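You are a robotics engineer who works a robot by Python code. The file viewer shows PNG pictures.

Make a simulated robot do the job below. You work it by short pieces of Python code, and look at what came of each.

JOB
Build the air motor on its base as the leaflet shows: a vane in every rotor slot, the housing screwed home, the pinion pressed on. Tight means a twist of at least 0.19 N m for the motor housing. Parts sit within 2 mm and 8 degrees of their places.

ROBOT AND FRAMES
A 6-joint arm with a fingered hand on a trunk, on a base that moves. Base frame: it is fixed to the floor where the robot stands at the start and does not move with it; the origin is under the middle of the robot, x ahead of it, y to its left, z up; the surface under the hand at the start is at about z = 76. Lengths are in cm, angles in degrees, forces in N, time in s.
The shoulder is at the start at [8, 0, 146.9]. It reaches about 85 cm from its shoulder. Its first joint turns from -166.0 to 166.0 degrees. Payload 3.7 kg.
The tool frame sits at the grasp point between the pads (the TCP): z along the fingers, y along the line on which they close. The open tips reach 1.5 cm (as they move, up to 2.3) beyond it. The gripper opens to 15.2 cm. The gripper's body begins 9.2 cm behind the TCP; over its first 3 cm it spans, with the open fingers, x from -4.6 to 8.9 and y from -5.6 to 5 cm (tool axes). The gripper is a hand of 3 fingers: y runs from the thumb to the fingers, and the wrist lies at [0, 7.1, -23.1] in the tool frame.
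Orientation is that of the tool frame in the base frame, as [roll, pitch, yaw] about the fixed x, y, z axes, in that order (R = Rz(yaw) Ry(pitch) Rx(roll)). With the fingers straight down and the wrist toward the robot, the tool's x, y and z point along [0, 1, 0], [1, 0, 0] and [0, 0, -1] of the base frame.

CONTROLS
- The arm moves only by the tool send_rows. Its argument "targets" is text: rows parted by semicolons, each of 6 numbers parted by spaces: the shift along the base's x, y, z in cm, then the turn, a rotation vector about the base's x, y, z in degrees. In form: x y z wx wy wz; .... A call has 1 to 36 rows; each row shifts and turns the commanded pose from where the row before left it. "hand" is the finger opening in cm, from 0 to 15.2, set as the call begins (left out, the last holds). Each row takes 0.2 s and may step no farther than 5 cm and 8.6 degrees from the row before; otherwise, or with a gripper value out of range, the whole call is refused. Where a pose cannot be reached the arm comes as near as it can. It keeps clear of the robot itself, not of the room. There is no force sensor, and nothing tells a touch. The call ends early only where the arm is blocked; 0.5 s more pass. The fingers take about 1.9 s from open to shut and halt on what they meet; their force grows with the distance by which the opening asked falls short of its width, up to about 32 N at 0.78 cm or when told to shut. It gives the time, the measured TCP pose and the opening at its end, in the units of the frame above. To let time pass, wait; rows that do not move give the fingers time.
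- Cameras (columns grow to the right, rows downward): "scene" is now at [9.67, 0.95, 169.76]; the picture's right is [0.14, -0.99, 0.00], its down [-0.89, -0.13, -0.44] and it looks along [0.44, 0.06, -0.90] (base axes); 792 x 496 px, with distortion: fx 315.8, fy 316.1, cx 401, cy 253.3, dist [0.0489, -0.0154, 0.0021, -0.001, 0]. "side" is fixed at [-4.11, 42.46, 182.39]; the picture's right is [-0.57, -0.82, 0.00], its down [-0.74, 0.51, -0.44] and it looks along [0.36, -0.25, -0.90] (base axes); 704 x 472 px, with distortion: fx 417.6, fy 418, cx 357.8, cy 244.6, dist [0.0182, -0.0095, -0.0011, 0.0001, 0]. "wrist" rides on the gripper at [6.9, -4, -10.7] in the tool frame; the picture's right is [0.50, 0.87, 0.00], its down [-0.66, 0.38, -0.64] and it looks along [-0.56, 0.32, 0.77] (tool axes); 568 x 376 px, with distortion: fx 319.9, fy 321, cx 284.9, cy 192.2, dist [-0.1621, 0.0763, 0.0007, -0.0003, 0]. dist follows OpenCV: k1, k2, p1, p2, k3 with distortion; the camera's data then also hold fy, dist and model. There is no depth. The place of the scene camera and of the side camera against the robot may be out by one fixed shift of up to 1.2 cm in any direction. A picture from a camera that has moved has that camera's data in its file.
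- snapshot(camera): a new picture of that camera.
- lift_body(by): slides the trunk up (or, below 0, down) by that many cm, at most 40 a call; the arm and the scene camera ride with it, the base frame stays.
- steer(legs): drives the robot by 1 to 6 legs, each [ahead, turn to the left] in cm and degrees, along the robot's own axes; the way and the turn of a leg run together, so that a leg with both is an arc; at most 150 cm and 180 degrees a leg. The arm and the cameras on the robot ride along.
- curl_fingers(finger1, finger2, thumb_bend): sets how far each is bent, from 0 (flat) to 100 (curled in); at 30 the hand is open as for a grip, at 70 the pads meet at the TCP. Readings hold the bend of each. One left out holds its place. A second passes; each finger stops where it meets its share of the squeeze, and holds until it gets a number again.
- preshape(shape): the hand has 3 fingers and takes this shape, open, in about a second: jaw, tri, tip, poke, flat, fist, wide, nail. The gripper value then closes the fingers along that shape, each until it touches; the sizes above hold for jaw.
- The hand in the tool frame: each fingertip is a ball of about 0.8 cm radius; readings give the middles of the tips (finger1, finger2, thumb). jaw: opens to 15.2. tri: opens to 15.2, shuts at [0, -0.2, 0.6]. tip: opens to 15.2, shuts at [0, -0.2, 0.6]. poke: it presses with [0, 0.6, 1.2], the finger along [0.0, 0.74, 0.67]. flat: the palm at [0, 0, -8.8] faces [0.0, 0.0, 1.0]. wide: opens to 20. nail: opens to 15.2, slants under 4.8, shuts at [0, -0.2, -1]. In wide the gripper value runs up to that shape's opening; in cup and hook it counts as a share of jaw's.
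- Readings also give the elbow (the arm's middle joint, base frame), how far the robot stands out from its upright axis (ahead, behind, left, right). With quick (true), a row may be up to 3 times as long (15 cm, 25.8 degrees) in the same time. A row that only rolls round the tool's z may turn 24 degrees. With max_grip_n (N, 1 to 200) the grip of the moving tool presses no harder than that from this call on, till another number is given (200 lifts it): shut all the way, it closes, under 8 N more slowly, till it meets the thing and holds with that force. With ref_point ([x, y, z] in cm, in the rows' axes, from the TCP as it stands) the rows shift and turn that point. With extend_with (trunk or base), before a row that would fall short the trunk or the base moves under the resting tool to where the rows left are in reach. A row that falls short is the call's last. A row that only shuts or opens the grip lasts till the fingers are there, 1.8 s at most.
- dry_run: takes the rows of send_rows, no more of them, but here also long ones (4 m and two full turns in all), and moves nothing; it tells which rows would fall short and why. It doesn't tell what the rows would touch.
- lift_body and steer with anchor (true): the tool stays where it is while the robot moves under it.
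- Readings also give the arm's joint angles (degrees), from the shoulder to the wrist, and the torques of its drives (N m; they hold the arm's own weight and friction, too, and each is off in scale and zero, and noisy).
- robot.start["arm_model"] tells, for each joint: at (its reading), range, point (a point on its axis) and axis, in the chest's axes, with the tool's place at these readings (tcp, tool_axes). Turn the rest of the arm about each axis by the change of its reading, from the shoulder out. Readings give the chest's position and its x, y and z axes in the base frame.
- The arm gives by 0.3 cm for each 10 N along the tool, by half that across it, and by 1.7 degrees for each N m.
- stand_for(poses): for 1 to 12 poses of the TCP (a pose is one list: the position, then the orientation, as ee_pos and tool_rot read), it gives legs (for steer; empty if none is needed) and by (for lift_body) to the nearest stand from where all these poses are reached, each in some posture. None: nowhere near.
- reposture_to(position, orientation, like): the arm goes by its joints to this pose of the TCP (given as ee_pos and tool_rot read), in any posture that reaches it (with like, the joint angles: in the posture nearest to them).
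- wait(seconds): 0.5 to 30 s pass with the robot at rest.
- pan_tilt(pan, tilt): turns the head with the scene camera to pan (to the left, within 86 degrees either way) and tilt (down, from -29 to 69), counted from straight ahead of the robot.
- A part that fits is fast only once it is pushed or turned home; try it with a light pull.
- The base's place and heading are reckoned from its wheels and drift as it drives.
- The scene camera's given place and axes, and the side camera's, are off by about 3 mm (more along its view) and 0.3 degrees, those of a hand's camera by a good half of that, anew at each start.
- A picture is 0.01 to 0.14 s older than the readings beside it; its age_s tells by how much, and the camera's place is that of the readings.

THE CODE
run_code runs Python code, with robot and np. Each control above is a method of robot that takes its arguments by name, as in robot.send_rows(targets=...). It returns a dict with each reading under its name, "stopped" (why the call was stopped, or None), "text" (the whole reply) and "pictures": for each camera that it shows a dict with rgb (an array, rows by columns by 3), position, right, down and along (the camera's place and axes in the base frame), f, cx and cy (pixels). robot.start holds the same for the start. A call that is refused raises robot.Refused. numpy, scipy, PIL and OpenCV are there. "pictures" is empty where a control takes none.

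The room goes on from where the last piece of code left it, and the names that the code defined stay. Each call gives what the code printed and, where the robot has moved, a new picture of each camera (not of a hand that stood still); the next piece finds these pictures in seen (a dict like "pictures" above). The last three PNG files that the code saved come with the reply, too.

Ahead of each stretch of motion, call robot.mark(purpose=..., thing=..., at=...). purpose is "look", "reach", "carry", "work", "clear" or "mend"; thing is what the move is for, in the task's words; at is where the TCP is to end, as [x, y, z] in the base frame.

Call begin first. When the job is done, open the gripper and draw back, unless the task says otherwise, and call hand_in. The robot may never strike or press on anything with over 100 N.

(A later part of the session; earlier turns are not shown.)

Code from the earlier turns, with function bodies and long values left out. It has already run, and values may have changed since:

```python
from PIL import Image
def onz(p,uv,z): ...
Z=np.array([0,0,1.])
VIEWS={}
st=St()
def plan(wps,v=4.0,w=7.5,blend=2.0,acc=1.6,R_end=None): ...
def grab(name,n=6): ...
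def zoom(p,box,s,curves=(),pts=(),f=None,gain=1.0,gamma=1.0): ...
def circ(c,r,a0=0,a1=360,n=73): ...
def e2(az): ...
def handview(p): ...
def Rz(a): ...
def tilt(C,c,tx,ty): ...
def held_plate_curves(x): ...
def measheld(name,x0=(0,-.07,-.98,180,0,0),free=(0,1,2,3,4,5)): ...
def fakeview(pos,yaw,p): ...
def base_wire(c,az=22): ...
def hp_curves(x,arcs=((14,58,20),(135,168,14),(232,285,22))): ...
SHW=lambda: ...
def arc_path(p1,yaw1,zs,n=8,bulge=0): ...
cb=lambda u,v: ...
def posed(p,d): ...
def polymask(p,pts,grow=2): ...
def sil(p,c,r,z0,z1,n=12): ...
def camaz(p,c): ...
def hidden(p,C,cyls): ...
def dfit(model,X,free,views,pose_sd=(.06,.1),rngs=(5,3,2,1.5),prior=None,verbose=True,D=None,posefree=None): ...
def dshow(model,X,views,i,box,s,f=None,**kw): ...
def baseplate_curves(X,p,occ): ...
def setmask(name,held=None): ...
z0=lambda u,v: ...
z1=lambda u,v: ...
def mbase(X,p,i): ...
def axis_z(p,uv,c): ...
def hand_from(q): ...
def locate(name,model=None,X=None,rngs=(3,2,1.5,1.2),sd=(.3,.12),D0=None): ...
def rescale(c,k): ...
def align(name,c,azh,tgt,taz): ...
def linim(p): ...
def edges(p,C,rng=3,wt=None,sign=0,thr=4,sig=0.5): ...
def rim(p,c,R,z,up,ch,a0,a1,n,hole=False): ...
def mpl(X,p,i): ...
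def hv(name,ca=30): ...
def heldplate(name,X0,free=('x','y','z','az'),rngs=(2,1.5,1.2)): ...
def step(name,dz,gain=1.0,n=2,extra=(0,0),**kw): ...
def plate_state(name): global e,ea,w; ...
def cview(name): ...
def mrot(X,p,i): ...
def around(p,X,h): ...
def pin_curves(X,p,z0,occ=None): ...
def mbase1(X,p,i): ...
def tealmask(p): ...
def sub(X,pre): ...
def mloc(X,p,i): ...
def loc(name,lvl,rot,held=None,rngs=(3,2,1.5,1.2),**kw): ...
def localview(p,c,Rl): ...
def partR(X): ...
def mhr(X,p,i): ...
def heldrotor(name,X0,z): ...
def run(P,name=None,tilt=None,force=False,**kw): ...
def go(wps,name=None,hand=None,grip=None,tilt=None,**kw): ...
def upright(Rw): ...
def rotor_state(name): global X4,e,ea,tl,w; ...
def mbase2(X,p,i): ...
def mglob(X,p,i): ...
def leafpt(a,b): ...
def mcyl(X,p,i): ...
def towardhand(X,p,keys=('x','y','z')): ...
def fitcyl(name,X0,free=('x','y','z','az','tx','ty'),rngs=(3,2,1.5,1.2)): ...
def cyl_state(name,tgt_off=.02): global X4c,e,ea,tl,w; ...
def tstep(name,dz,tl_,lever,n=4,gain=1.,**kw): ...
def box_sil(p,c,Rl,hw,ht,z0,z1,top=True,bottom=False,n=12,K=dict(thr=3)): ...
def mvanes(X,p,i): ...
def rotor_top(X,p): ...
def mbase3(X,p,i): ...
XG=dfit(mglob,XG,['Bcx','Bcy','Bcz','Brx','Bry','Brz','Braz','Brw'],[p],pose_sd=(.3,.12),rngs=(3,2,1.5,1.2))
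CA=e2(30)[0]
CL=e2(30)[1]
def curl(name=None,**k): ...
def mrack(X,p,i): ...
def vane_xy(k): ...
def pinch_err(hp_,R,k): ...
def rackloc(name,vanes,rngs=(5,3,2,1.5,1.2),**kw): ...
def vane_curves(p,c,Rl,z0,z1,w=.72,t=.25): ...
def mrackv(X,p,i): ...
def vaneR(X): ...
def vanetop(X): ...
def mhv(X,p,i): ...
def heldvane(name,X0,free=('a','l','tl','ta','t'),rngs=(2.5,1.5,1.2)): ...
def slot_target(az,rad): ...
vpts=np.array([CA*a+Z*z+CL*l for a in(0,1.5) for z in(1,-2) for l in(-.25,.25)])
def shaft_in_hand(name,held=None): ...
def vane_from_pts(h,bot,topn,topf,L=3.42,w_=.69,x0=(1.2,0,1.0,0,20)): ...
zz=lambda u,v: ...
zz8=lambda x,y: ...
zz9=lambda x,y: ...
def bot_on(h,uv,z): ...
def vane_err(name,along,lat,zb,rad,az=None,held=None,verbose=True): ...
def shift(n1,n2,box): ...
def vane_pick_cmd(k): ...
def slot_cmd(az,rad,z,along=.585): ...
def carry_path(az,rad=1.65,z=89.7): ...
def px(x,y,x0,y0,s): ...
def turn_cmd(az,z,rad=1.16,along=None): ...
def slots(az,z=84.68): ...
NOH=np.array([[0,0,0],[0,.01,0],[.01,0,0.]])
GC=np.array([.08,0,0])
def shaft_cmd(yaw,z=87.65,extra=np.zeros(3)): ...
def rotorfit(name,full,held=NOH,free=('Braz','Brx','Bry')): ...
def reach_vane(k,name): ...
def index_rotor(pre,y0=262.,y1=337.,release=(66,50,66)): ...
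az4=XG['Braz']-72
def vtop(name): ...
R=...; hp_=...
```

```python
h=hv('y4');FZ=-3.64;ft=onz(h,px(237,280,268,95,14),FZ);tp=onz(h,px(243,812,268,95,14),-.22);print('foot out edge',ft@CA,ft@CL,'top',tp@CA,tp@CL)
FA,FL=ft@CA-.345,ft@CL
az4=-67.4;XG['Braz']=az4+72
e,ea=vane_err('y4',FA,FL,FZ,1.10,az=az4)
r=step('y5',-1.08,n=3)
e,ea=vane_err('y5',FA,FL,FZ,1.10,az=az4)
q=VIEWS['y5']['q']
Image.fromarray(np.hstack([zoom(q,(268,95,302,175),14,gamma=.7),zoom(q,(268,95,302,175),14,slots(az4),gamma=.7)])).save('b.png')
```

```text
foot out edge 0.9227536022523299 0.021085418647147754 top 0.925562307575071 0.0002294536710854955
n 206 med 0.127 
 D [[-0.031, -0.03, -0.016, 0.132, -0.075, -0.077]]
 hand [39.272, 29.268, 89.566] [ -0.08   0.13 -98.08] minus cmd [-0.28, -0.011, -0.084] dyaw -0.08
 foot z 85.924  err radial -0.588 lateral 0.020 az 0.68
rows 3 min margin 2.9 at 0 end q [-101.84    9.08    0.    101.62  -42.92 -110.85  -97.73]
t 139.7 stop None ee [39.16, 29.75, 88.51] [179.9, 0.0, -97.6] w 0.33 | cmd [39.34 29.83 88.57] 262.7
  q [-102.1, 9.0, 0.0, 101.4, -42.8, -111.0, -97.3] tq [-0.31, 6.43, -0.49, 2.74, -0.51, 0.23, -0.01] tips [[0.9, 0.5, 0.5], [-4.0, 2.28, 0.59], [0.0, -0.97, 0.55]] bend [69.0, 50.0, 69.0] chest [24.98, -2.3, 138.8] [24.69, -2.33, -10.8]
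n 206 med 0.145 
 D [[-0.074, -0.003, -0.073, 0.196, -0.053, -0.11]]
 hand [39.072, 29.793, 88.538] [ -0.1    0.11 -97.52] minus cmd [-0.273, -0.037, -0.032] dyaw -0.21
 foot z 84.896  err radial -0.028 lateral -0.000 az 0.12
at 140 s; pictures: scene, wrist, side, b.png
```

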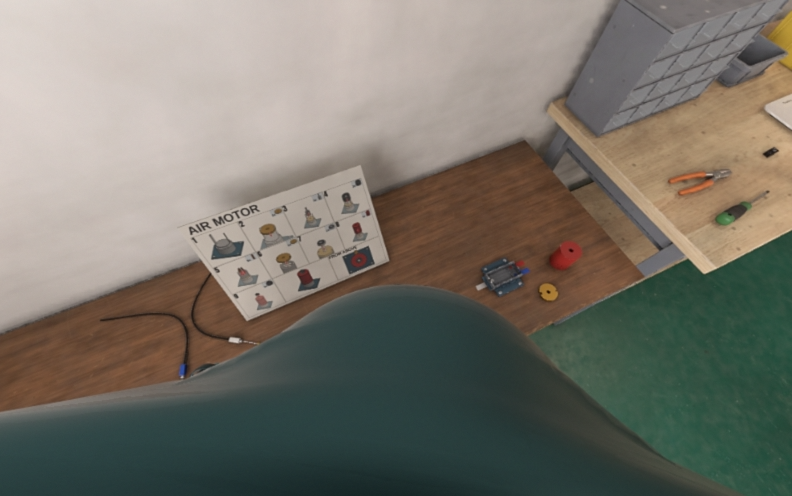

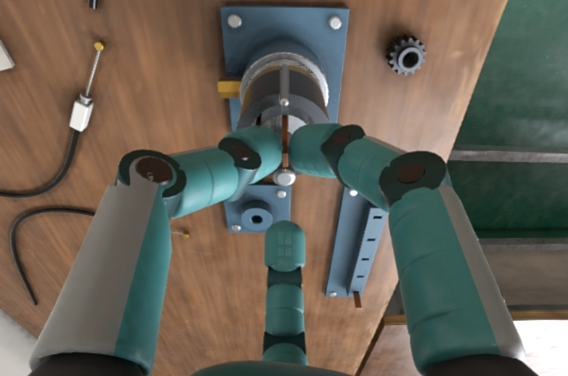

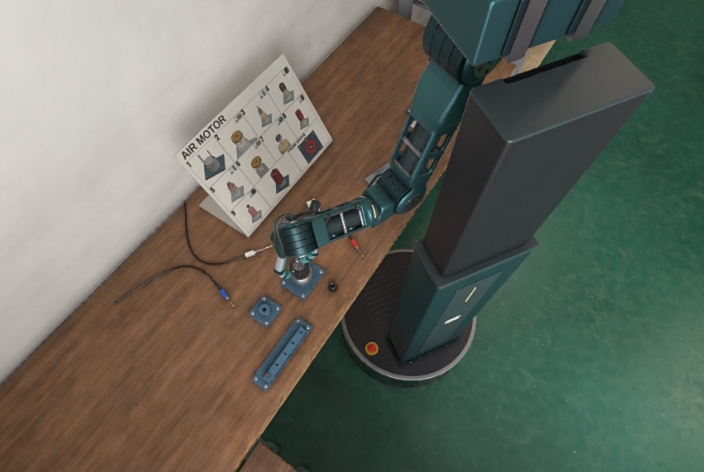

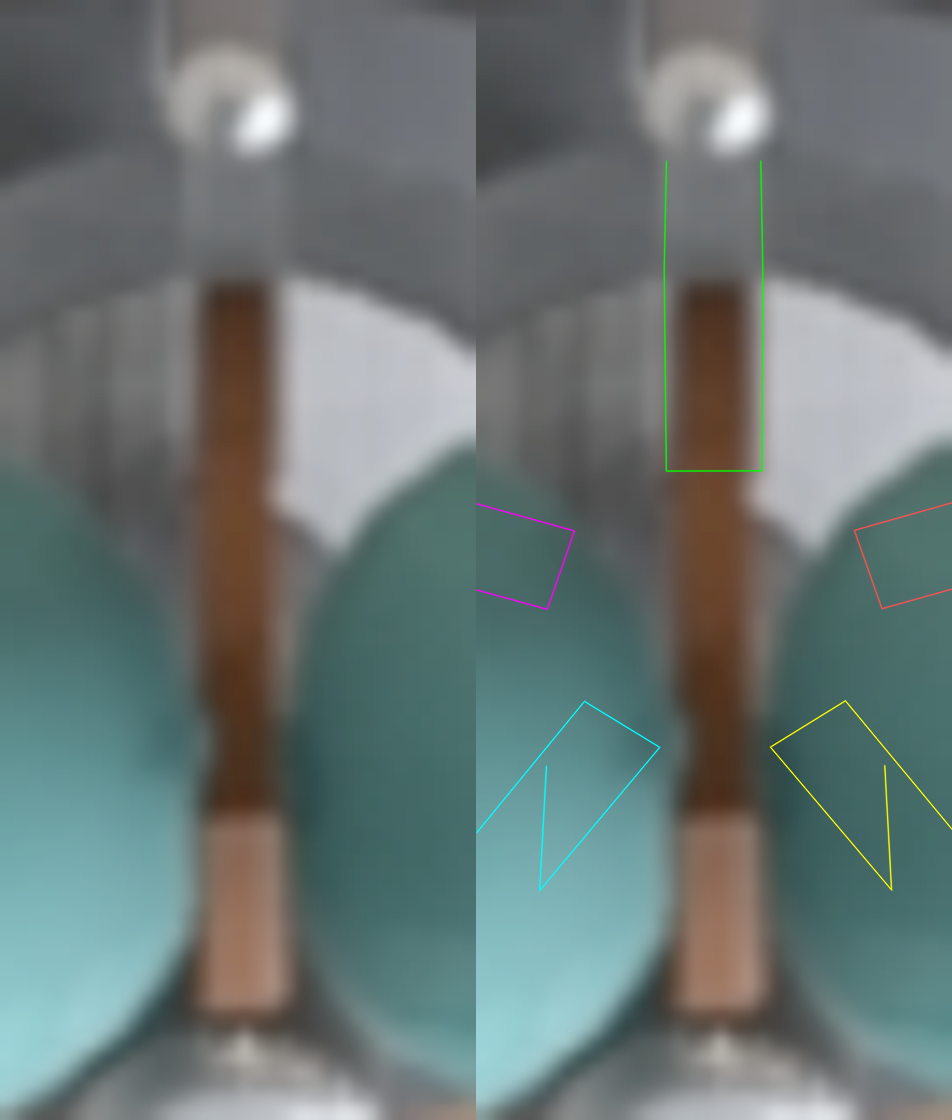

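```python
u,v=e2(az4);e=-v*0.015;ea=0
r=step('y6',-0.9,n=3)
e,ea=vane_err('y6',FA,FL,FZ,1.10,az=az4)
print([round(vtop(n),2) for n in('y5','y6')])
Image.fromarray(np.hstack([zoom(hv(n),(268,95,302,175),13,gamma=.7) for n in('y5','y6')])).save('b.png')
```

```text
rows 3 min margin 4.6 at 0 end q [-101.86    8.75    0.    100.05  -42.45 -109.48  -96.35]
t 140.7 stop None ee [39.06, 29.63, 87.69] [179.9, 0.0, -97.5] w 0.33 | cmd [39.33 29.82 87.67] 262.7
  q [-102.1, 8.8, 0.0, 99.8, -42.3, -109.5, -95.9] tq [-0.26, 6.47, -0.49, 2.71, -0.54, 0.19, -0.01] tips [[0.9, 0.5, 0.5], [-4.0, 2.28, 0.59], [0.0, -0.97, 0.55]] bend [69.0, 50.0, 69.0] chest [24.97, -2.29, 138.8] [24.69, -2.33, -10.8]
n 208 med 0.113 
 D [[-0.059, -0.044, -0.061, 0.12, -0.096, -0.091]]
 hand [39.012, 29.813, 87.634] [  0.06   0.15 -97.48] minus cmd [-0.319, -0.011, -0.036] dyaw -0.16
 foot z 83.993  err radial 0.011 lateral 0.037 az 0.08
[np.float64(152.83), np.float64(152.87)]
at 141 s; pictures: scene, wrist, side, b.png
```

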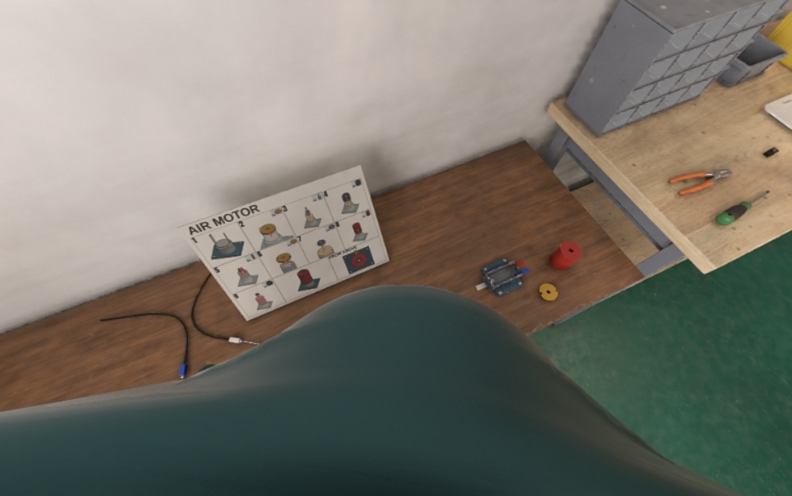

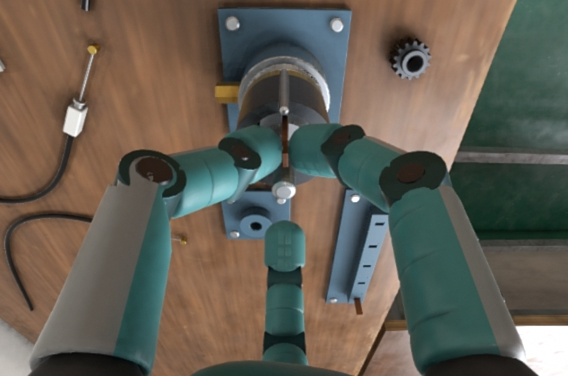

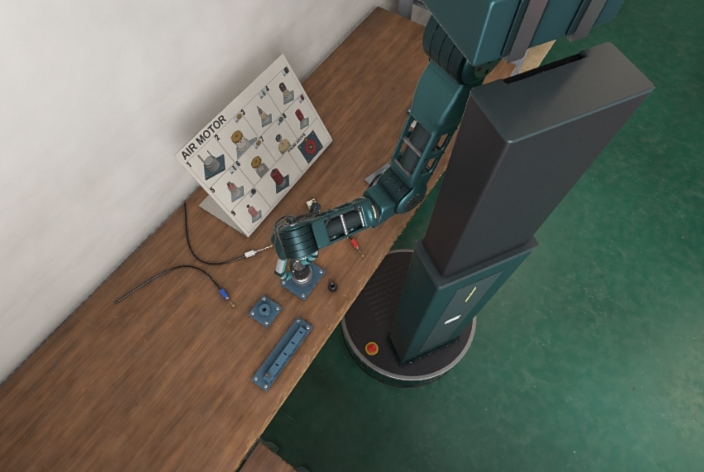

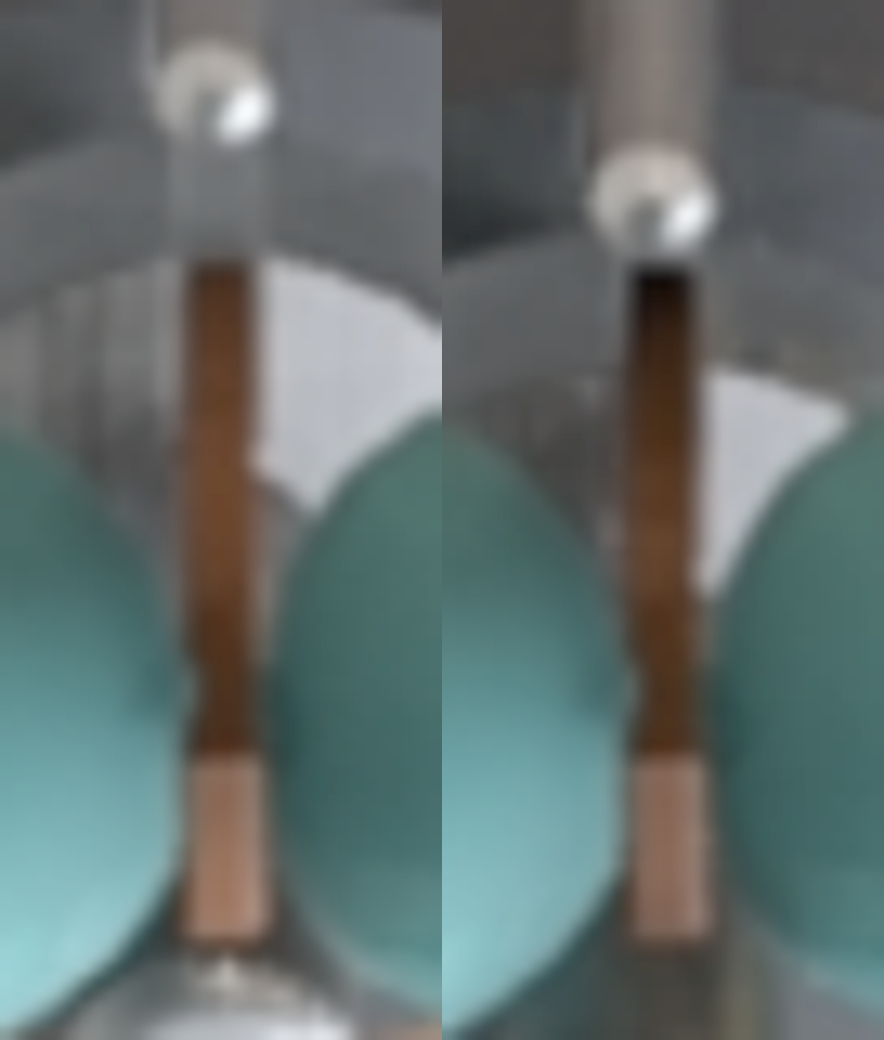

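```python
robot.mark(purpose='clear',thing='vane 4',at=st.p.round(1).tolist())
r=curl('y7',finger1=65.5,finger2=62.5,thumb_bend=65.5)
X=rotorfit('y7',(0,1,2,4))
q=VIEWS['y7']['q']
Image.fromarray(np.hstack([zoom(q,(250,100,315,210),9,gamma=.75),zoom(q,(250,100,315,210),9,slots(az4),gamma=.75)])).save('a.png')
```

```text
t 142.0 stop None ee [39.06, 29.62, 87.7] [179.9, 0.1, -97.5] w 1.52 | cmd [39.33 29.82 87.67] 262.7
  q [-102.1, 8.8, 0.0, 99.8, -42.3, -109.6, -95.9] tq [-0.24, 6.91, -0.45, 2.54, -0.56, 0.12, -0.05] tips [[1.48, 0.98, 0.58], [-2.21, 1.23, 0.55], [-0.02, -1.77, 0.58]] bend [65.0, 61.0, 65.0] chest [24.98, -2.29, 138.8] [24.69, -2.33, -10.8]
n 242 med 0.136 Braz=4.343(2.345) Brx=-0.070(0.013) Bry=0.075(0.011)
 D [[-0.03, -0.051, -0.073, 0.112, -0.011, -0.119]]
at 142 s; pictures: scene, wrist, side, a.png
```

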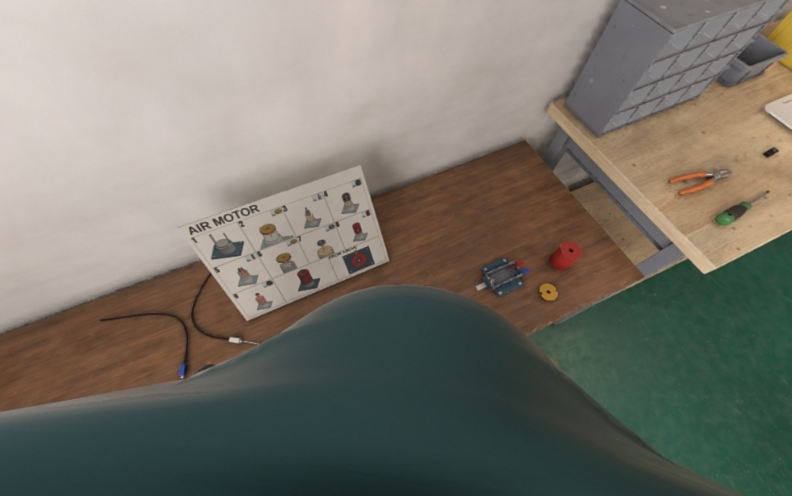

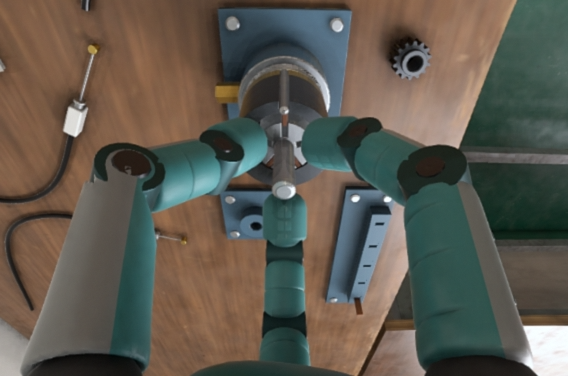

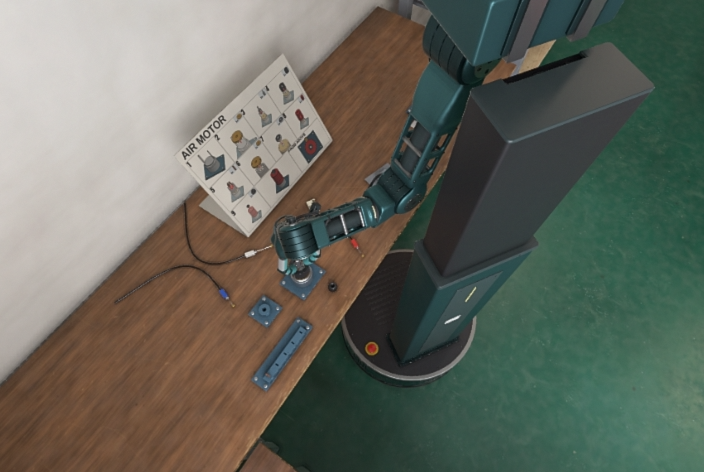

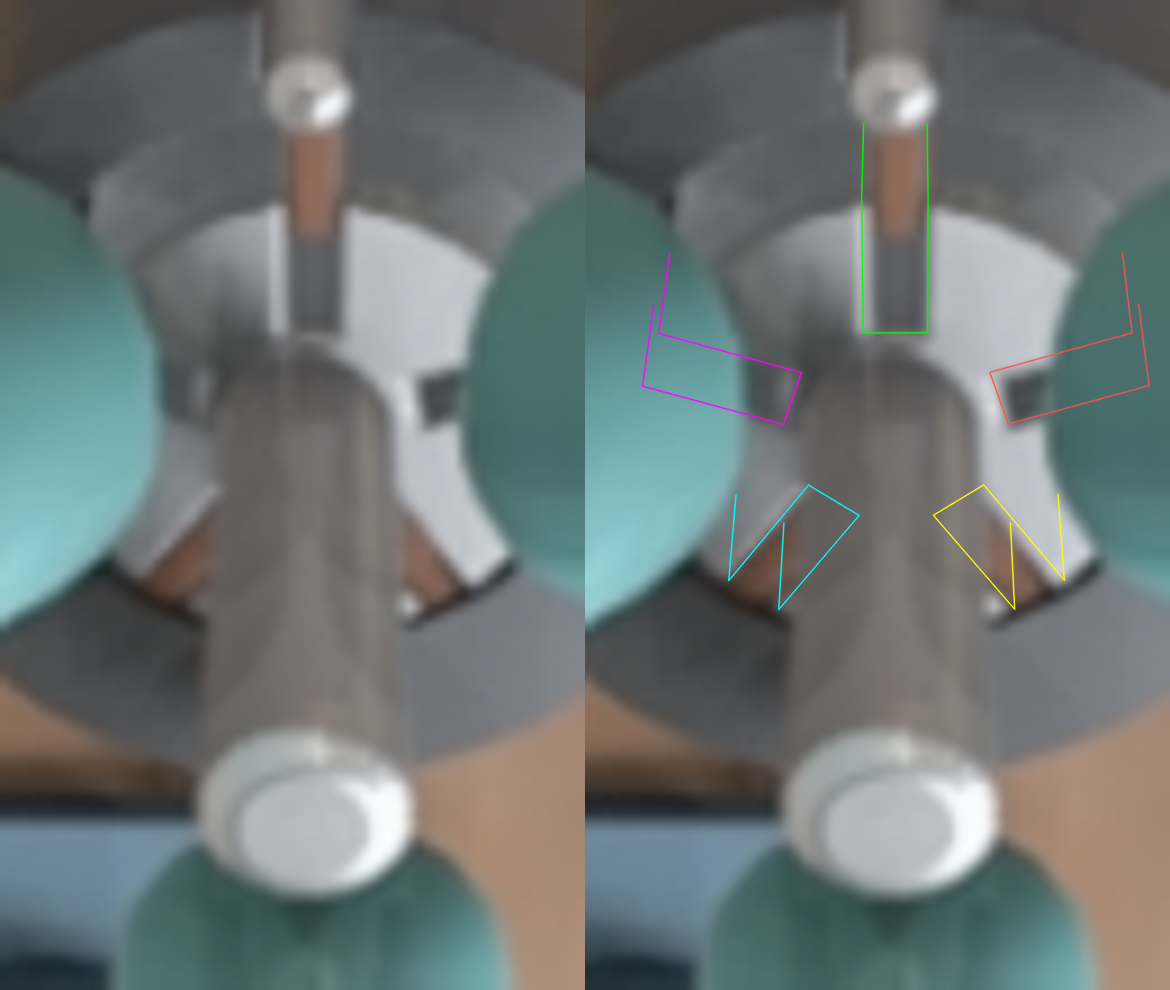

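```python
XG['Brx']=-0.035;XG['Bry']=0.055
def index_rotor(pre,y0=262.,y1=337.,steps=(2.5,5,6.5,7,7,7,7,7,7,7,6,4,2)):
    t=shaft_cmd(y0)
    robot.mark(purpose='reach',thing='rotor shaft',at=t[:3].round(1).tolist())
    s=np.r_[st.p,st.yaw];run(np.array([s+(t-s)*f for f in(.6,1)]),pre+'a')
    hp_,R,s=shaft_in_hand(pre+'a',held=NOH);print(s)
    if np.linalg.norm(s[:2]-GC[:2])>.18: return False
    curl(pre+'b',finger1=69,finger2=69,thumb_bend=69)
    if min(st.r['bend'])<66.5: return False
    robot.mark(purpose='work',thing='rotor (turn the next slot round)',at=shaft_cmd(y1)[:3].round(1).tolist())
    f=np.cumsum(steps);ys=y0+(y1-y0)*f/f[-1]
    run(np.array([shaft_cmd(y) for y in ys]),pre+'c')
    return True
ok=index_rotor('y8',261.5,337.5);print(ok)
if ok:
    hp_,R,s=shaft_in_hand('y8c',held=NOH);q=VIEWS['y8c']['q']
    zoom(q,(225,95,345,225),8,slots(az4+73)+[circ(slot_target(0,0)+Z*87.93,.5,0,360,40)],gamma=.75,f='a.png');
```

```text
rows 2 min margin 5.0 at 1 end q [-102.01    9.94    0.     98.41  -42.43 -109.99  -95.04]
t 142.7 stop None ee [38.95, 30.39, 87.68] [180.0, -0.1, -98.5] w 1.52 | cmd [39.21 30.42 87.65] 261.5
  q [-102.4, 10.0, 0.0, 98.2, -42.4, -110.2, -94.7] tq [-0.49, 7.26, -0.4, 2.48, -0.6, 0.01, -0.02] tips [[1.48, 0.98, 0.58], [-2.0, 1.18, 0.64], [-0.02, -1.77, 0.58]] bend [65.0, 62.0, 65.0] chest [24.98, -2.27, 138.8] [24.69, -2.33, -10.8]
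n 229 med 0.151 
 D [[0.054, 0.029, -0.019, 0.19, -0.006, -0.028]]
 hand [38.867, 30.406, 87.706] [ -0.08   0.16 -98.55] minus cmd [-0.343, -0.009, 0.056] dyaw -0.05
 shaft top in hand: along 0.075 lat 0.004 z 0.375
[0.06 0.04 0.37]
t 143.9 stop None ee [38.9, 30.31, 87.74] [180.0, 0.0, -98.5] w 0.37 | cmd [39.21 30.42 87.65] 261.5
  q [-102.3, 9.9, 0.0, 98.3, -42.3, -110.2, -94.8] tq [-0.19, 6.79, -0.47, 2.34, -0.36, 0.37, 0.04] tips [[1.06, 0.58, 0.86], [-0.98, 0.54, 0.73], [0.03, -1.01, 0.64]] bend [68.0, 68.0, 69.0] chest [24.97, -2.33, 138.8] [24.69, -2.33, -10.8]
rows 13 min margin 6.5 at 0 end q [ -93.65   -1.92    0.    112.95  -10.14  -72.3  -165.19]
t 146.9 stop None ee [38.95, 30.43, 87.52] [179.8, -0.4, -22.5] w 0.47 | cmd [39.12 30.48 87.65] 337.5
  q [-94.3, -1.9, 0.0, 112.5, -10.7, -72.3, -164.8] tq [-0.04, 5.22, -0.47, 3.32, -0.2, 1.09, -0.01] tips [[1.04, 0.61, 0.66], [-1.02, 0.62, 0.57], [0.07, -1.07, 0.54]] bend [68.0, 68.0, 68.0] chest [24.98, -2.29, 138.8] [24.69, -2.33, -10.8]
True
n 238 med 0.122 
 D [[-0.127, 0.013, -0.049, -0.024, -0.009, -0.127]]
 hand [38.795, 30.354, 87.515] [ -0.33  -0.32 -22.46] minus cmd [-0.329, -0.129, -0.135] dyaw 0.04
 shaft top in hand: along 0.102 lat -0.036 z 0.564
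at 147 s; pictures: scene, wrist, side, a.png
```

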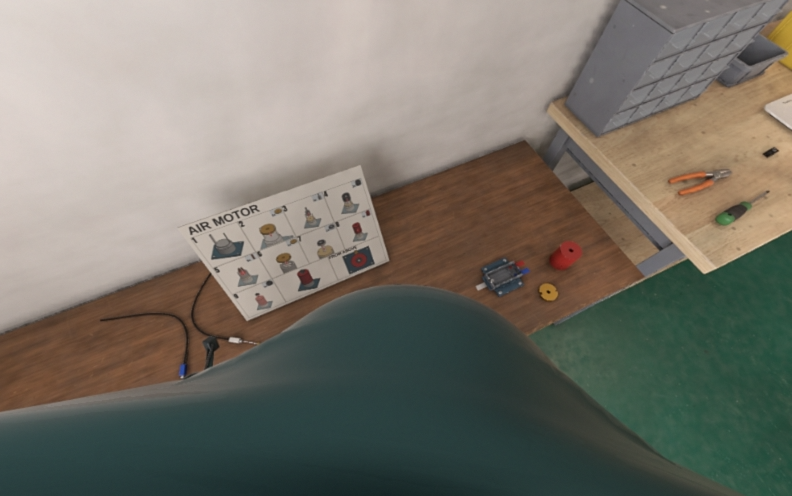

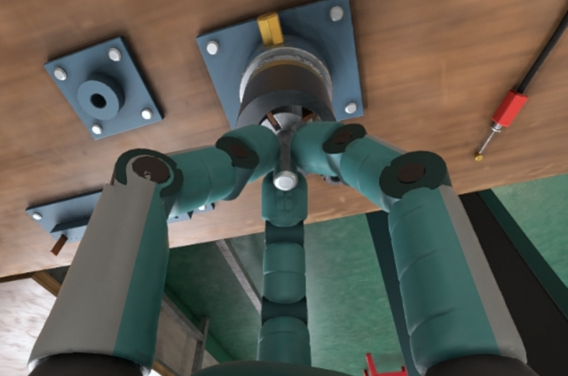

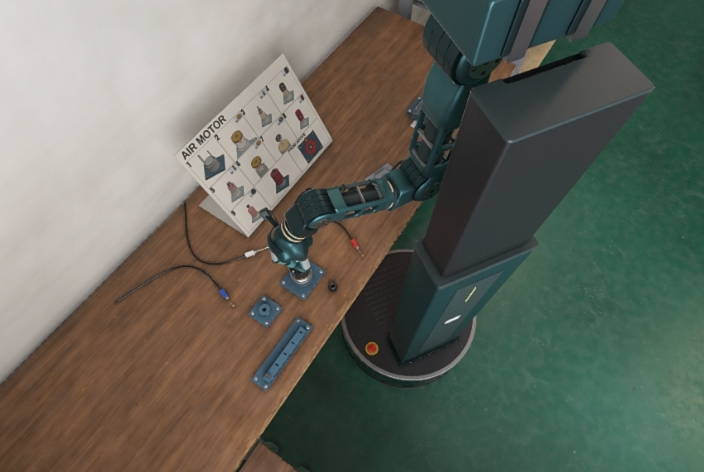

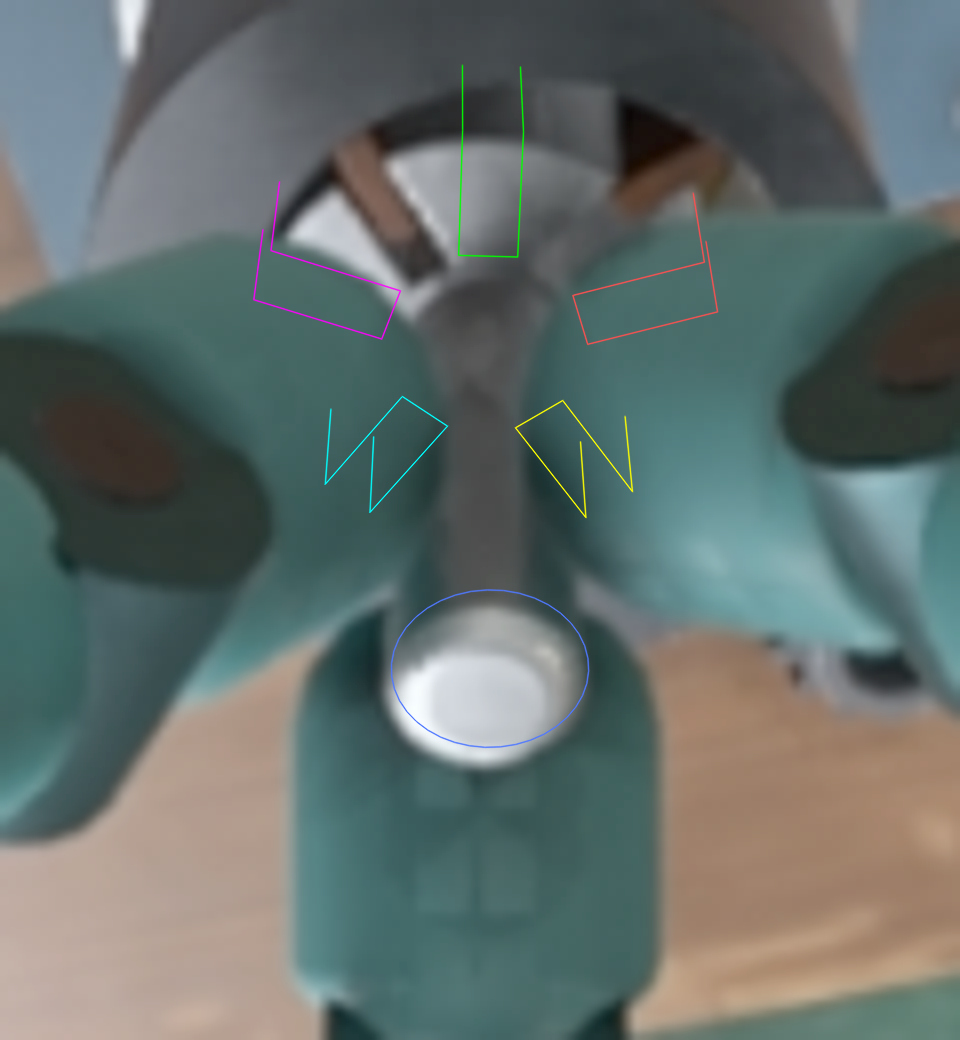

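```python
grab('y8d',16);q=dict(VIEWS['y8c']['q']);q['rgb']=VIEWS['y8d']['rgb']
zoom(q,(258,100,328,140),16,gamma=.65,f='a.png')
def pol(q,uv,z=84.7,c=None):
    c=slot_target(0,0) if c is None else c;d=onz(q,uv,z)-c;return round(float(np.hypot(*d[:2])),2),round(float(np.degrees(np.arctan2(d[1],d[0]))),1)
Image.fromarray(np.hstack([zoom(VIEWS[n]['q'],(265,100,305,145),13,gamma=.65) for n in('y8a','y8b')])).save('b.png')
```

```text
Traceback (most recent call last):
  File "code124", line 5, in <module>
    Image.fromarray(np.hstack([zoom(VIEWS[n]['q'],(265,100,305,145),13,gamma=.65) for n in('y8a','y8b')])).save('b.png')
                                    ~~~~~~~~^^^^^
KeyError: 'q'
at 147 s; pictures: a.png
```

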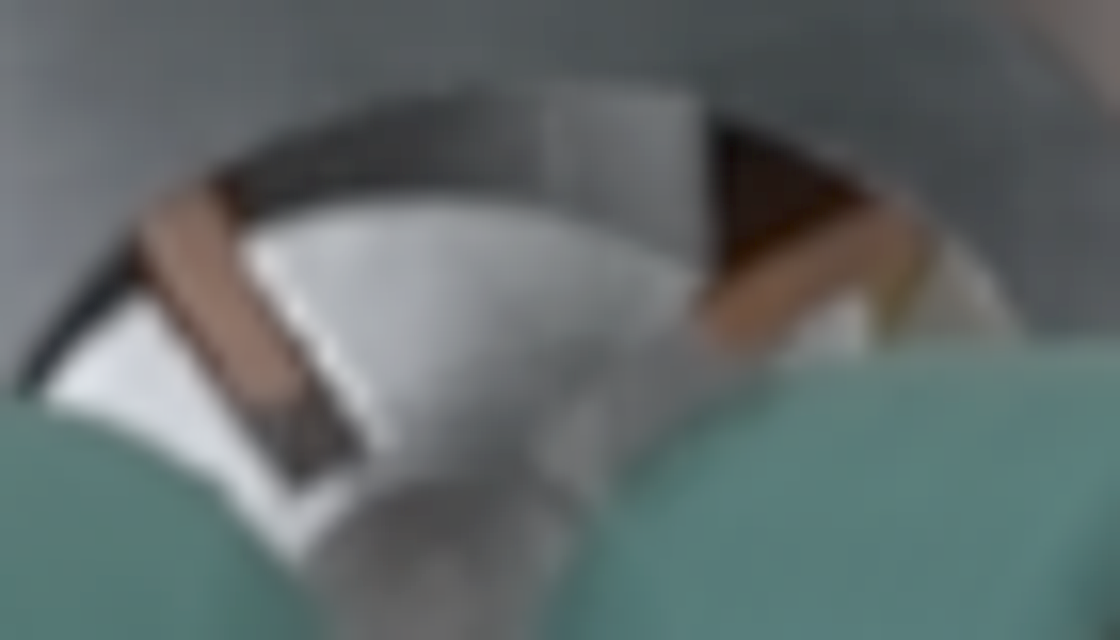

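```python
P_=lambda x,y:px(x,y,258,100,16)
pts={'v4 in lead':(693,305),'v4 in trail':(735,357),'v4 out lead':(890,197),'v4 out trail':(935,245),'mouth lead':(712,275),'v3 in l':(245,420),'v3 in r':(305,385),'v3 out l':(140,225),'v3 out r':(205,185),'slot3 in l':(295,490),'slot3 in r':(372,452),'rim top':(440,200),'rim l':(50,400)}
W={k:onz(q,P_(*v),84.7)-slot_target(0,0) for k,v in pts.items()}
for k,w in W.items(): print(k,w[:2].round(2),'r %.2f az %.1f'%(np.hypot(*w[:2]),np.degrees(np.arctan2(w[1],w[0]))))
d=(W['v4 out lead']+W['v4 out trail']-W['v4 in lead']-W['v4 in trail'])/2;print('v4 dir',np.degrees(np.arctan2(d[1],d[0])),np.hypot(*d[:2]))
d=(W['v3 out l']+W['v3 out r']-W['v3 in l']-W['v3 in r'])/2;print('v3 dir',np.degrees(np.arctan2(d[1],d[0])),np.hypot(*d[:2]))
XG['Braz']=-31+72
X=rotorfit('y8c',(4,))
sv=dict(XG);XG.update({k:X[k] for k in('Brx','Bry')})
zoom(q,(258,100,328,140),16,slots(X['Braz'])+[circ(slot_target(0,0)+Z*84.68,1.41,0,360,60)],gamma=.65,f='a.png');XG.update(sv)
```

```text
v4 in lead [ 1.11 -0.59] r 1.26 az -28.1
v4 in trail [ 0.96 -0.74] r 1.22 az -37.7
v4 out lead [ 1.53 -1.1 ] r 1.88 az -35.8
v4 out trail [ 1.4  -1.26] r 1.88 az -42.0
mouth lead [ 1.21 -0.63] r 1.37 az -27.5
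v3 in l [0.57 0.66] r 0.87 az 49.1
v3 in r [0.71 0.5 ] r 0.87 az 35.1
v3 out l [1.16 1.03] r 1.55 az 41.5
v3 out r [1.31 0.86] r 1.57 az 33.2
slot3 in l [0.36 0.49] r 0.60 az 53.7
slot3 in r [0.51 0.27] r 0.58 az 28.2
rim top [1.35 0.18] r 1.36 az 7.7
rim l [0.57 1.24] r 1.36 az 65.4
v4 dir -50.286277517366976 0.6654455230911572
v3 dir 31.434821593271067 0.6988302979895019
n 248 med 0.115 Braz=39.210(1.085) Brx=-0.101(0.011) Bry=0.051(0.020)
 D [[-0.13, 0.011, -0.045, -0.023, -0.015, -0.132]]
at 147 s; pictures: a.png
```

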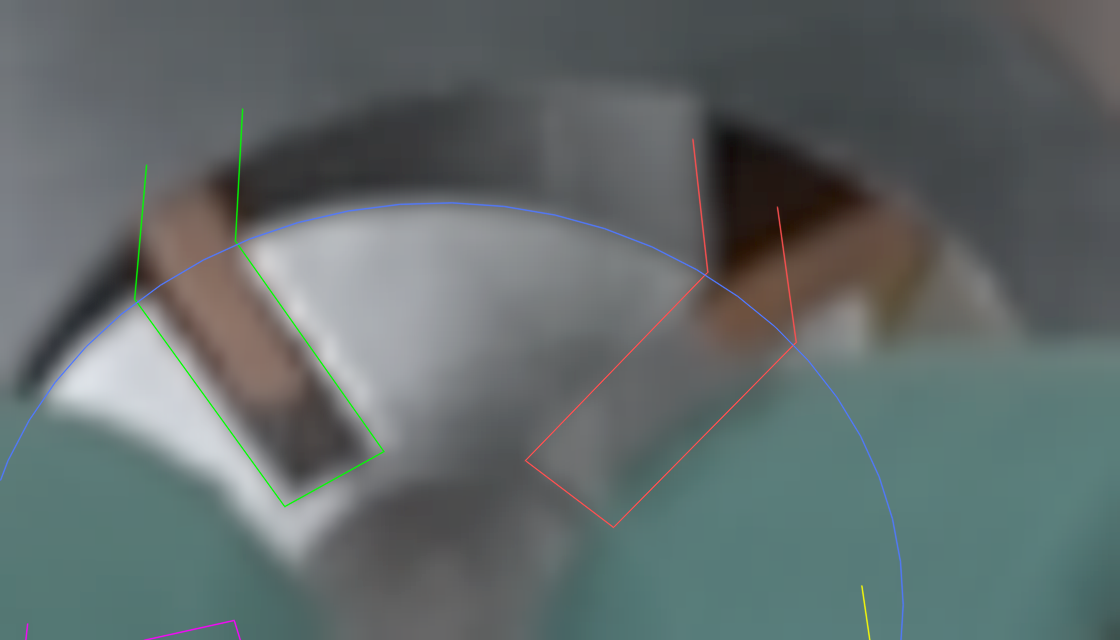

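```python
robot.mark(purpose='mend',thing='vane 4 (cocked in its slot)',at=shaft_cmd(327.5)[:3].round(1).tolist())
dirv=e2(-38)[0]
P=np.array([shaft_cmd(y,extra=dirv*d) for y,d in((334.5,.04),(331,.12),(328,.2),(327,.28))])
r=run(P,'z1');grab('z1',14)
XG['Braz']=39-8
X=rotorfit('z1',(4,));q=VIEWS['z1']['q'];hp_,R=hand_from(q);print(hp_,hp_-st.p)
def rshow(X,q,box=(250,98,335,143),s=13,f='a.png'):
    sv=dict(XG);XG.update({k:X[k] for k in('Brx','Bry')})
    a=zoom(q,box,s,gamma=.65);b=zoom(q,box,s,slots(X['Braz'])+[circ(slot_target(0,0)+Z*84.68,1.41,0,360,60)],gamma=.65);XG.update(sv)
    Image.fromarray(np.vstack([a,b])).save(f)
rshow(X,q)
```

```text
rows 4 min margin 10.3 at 0 end q [ -95.6    -1.44    0.    112.45  -17.94  -75.09 -153.43]
t 148.1 stop None ee [39.12, 30.26, 87.55] [-179.9, -0.1, -33.3] w 0.46 | cmd [39.35 30.31 87.65] 327.0
  q [-96.2, -1.6, 0.0, 112.2, -18.5, -74.9, -152.5] tq [-0.43, 5.87, -0.49, 3.12, -0.47, 0.7, -0.03] tips [[1.02, 0.55, 0.59], [-1.02, 0.62, 0.57], [0.0, -0.95, 0.51]] bend [68.0, 69.0, 68.0] chest [24.98, -2.29, 138.8] [24.69, -2.33, -10.8]
n 227 med 0.114 Braz=50.088(1.461) Brx=-0.010(0.013) Bry=-0.127(0.018)
 D [[-0.07, 0.044, -0.029, 0.07, -0.026, -0.0]]
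[38.97 30.21 87.57] [-0.38 -0.1  -0.08]
at 148 s; pictures: scene, wrist, side, a.png
```

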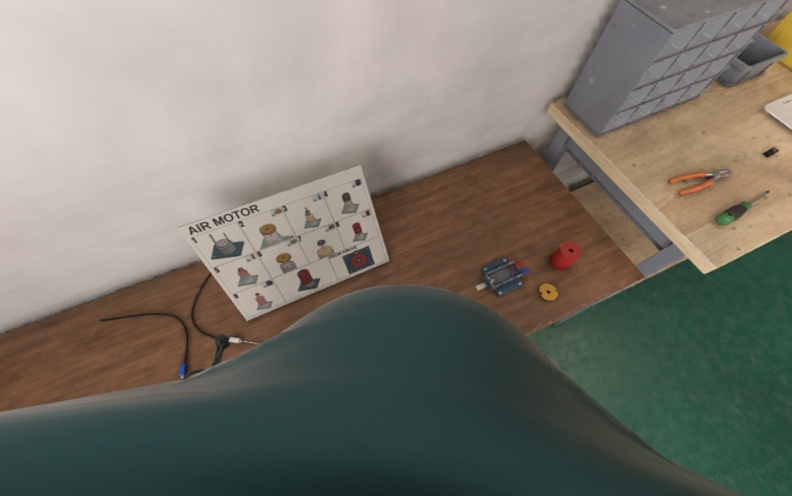

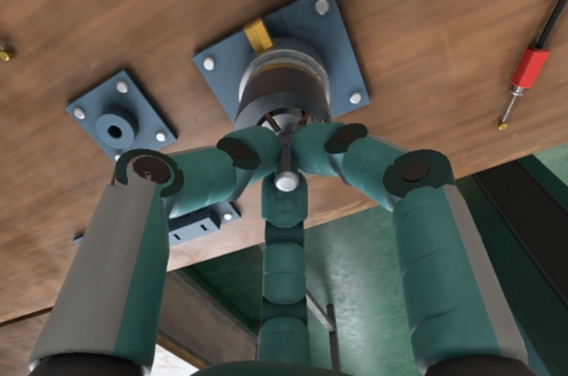

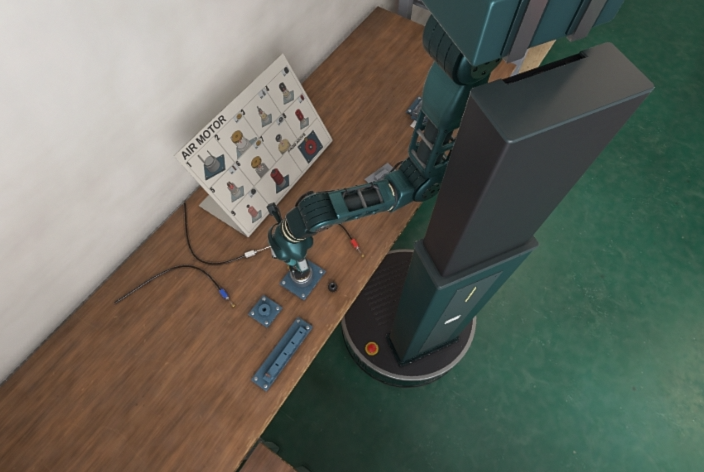

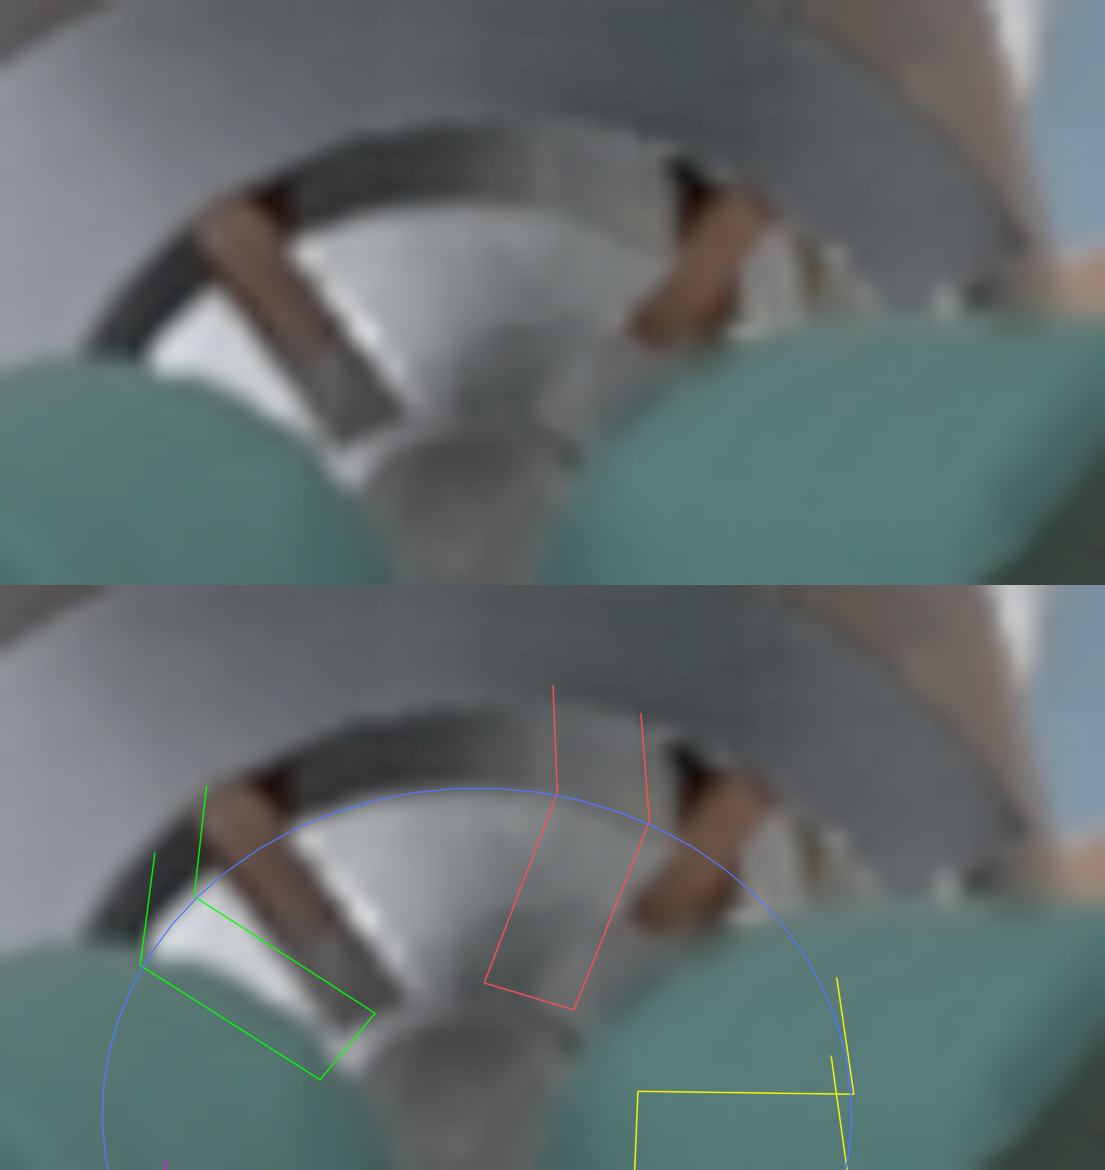

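```python
P_=lambda x,y:px(x,y,250,98,13)
for k,v in {'v4 in':(648,335),'v4 out':(748,200),'v3 in':(312,352),'v3 out':(228,215),'slot3 in':(372,428)}.items():
    w=onz(q,P_(*v),84.7)-slot_target(0,0);print(k,w[:2].round(2),'r %.2f az %.1f'%(np.hypot(*w[:2]),np.degrees(np.arctan2(w[1],w[0]))))
r=curl('z2',finger1=65.5,finger2=65.5,thumb_bend=65.5)
XG['Braz']=30
X=rotorfit('z2',(4,),free=('Brx','Bry'));q=VIEWS['z2']['q'];hp_,R=hand_from(q);print(hp_,hp_-st.p)
rshow(X,q)
```

```text
v4 in [ 0.88 -0.85] r 1.23 az -44.1
v4 out [ 1.4  -1.23] r 1.86 az -41.2
v3 in [0.88 0.37] r 0.96 az 22.8
v3 out [1.45 0.63] r 1.58 az 23.4
slot3 in [0.55 0.17] r 0.58 az 17.4
t 149.1 stop None ee [39.14, 30.27, 87.6] [-179.9, -0.1, -33.2] w 1.62 | cmd [39.35 30.31 87.65] 327.0
  q [-96.2, -1.5, 0.0, 112.3, -18.5, -75.0, -152.6] tq [-0.27, 4.93, -0.58, 2.93, -0.28, 0.71, -0.03] tips [[1.58, 0.91, 0.63], [-1.63, 0.91, 0.64], [-0.02, -1.83, 0.6]] bend [65.0, 65.0, 65.0] chest [24.98, -2.29, 138.8] [24.69, -2.33, -10.8]
n 266 med 0.104 Brx=0.005(0.009) Bry=-0.009(0.011)
 D [[0.118, 0.023, -0.017, 0.01, 0.005, -0.025]]
[38.99 30.2  87.61] [-0.36 -0.11 -0.04]
at 149 s; pictures: scene, wrist, side, a.png
```

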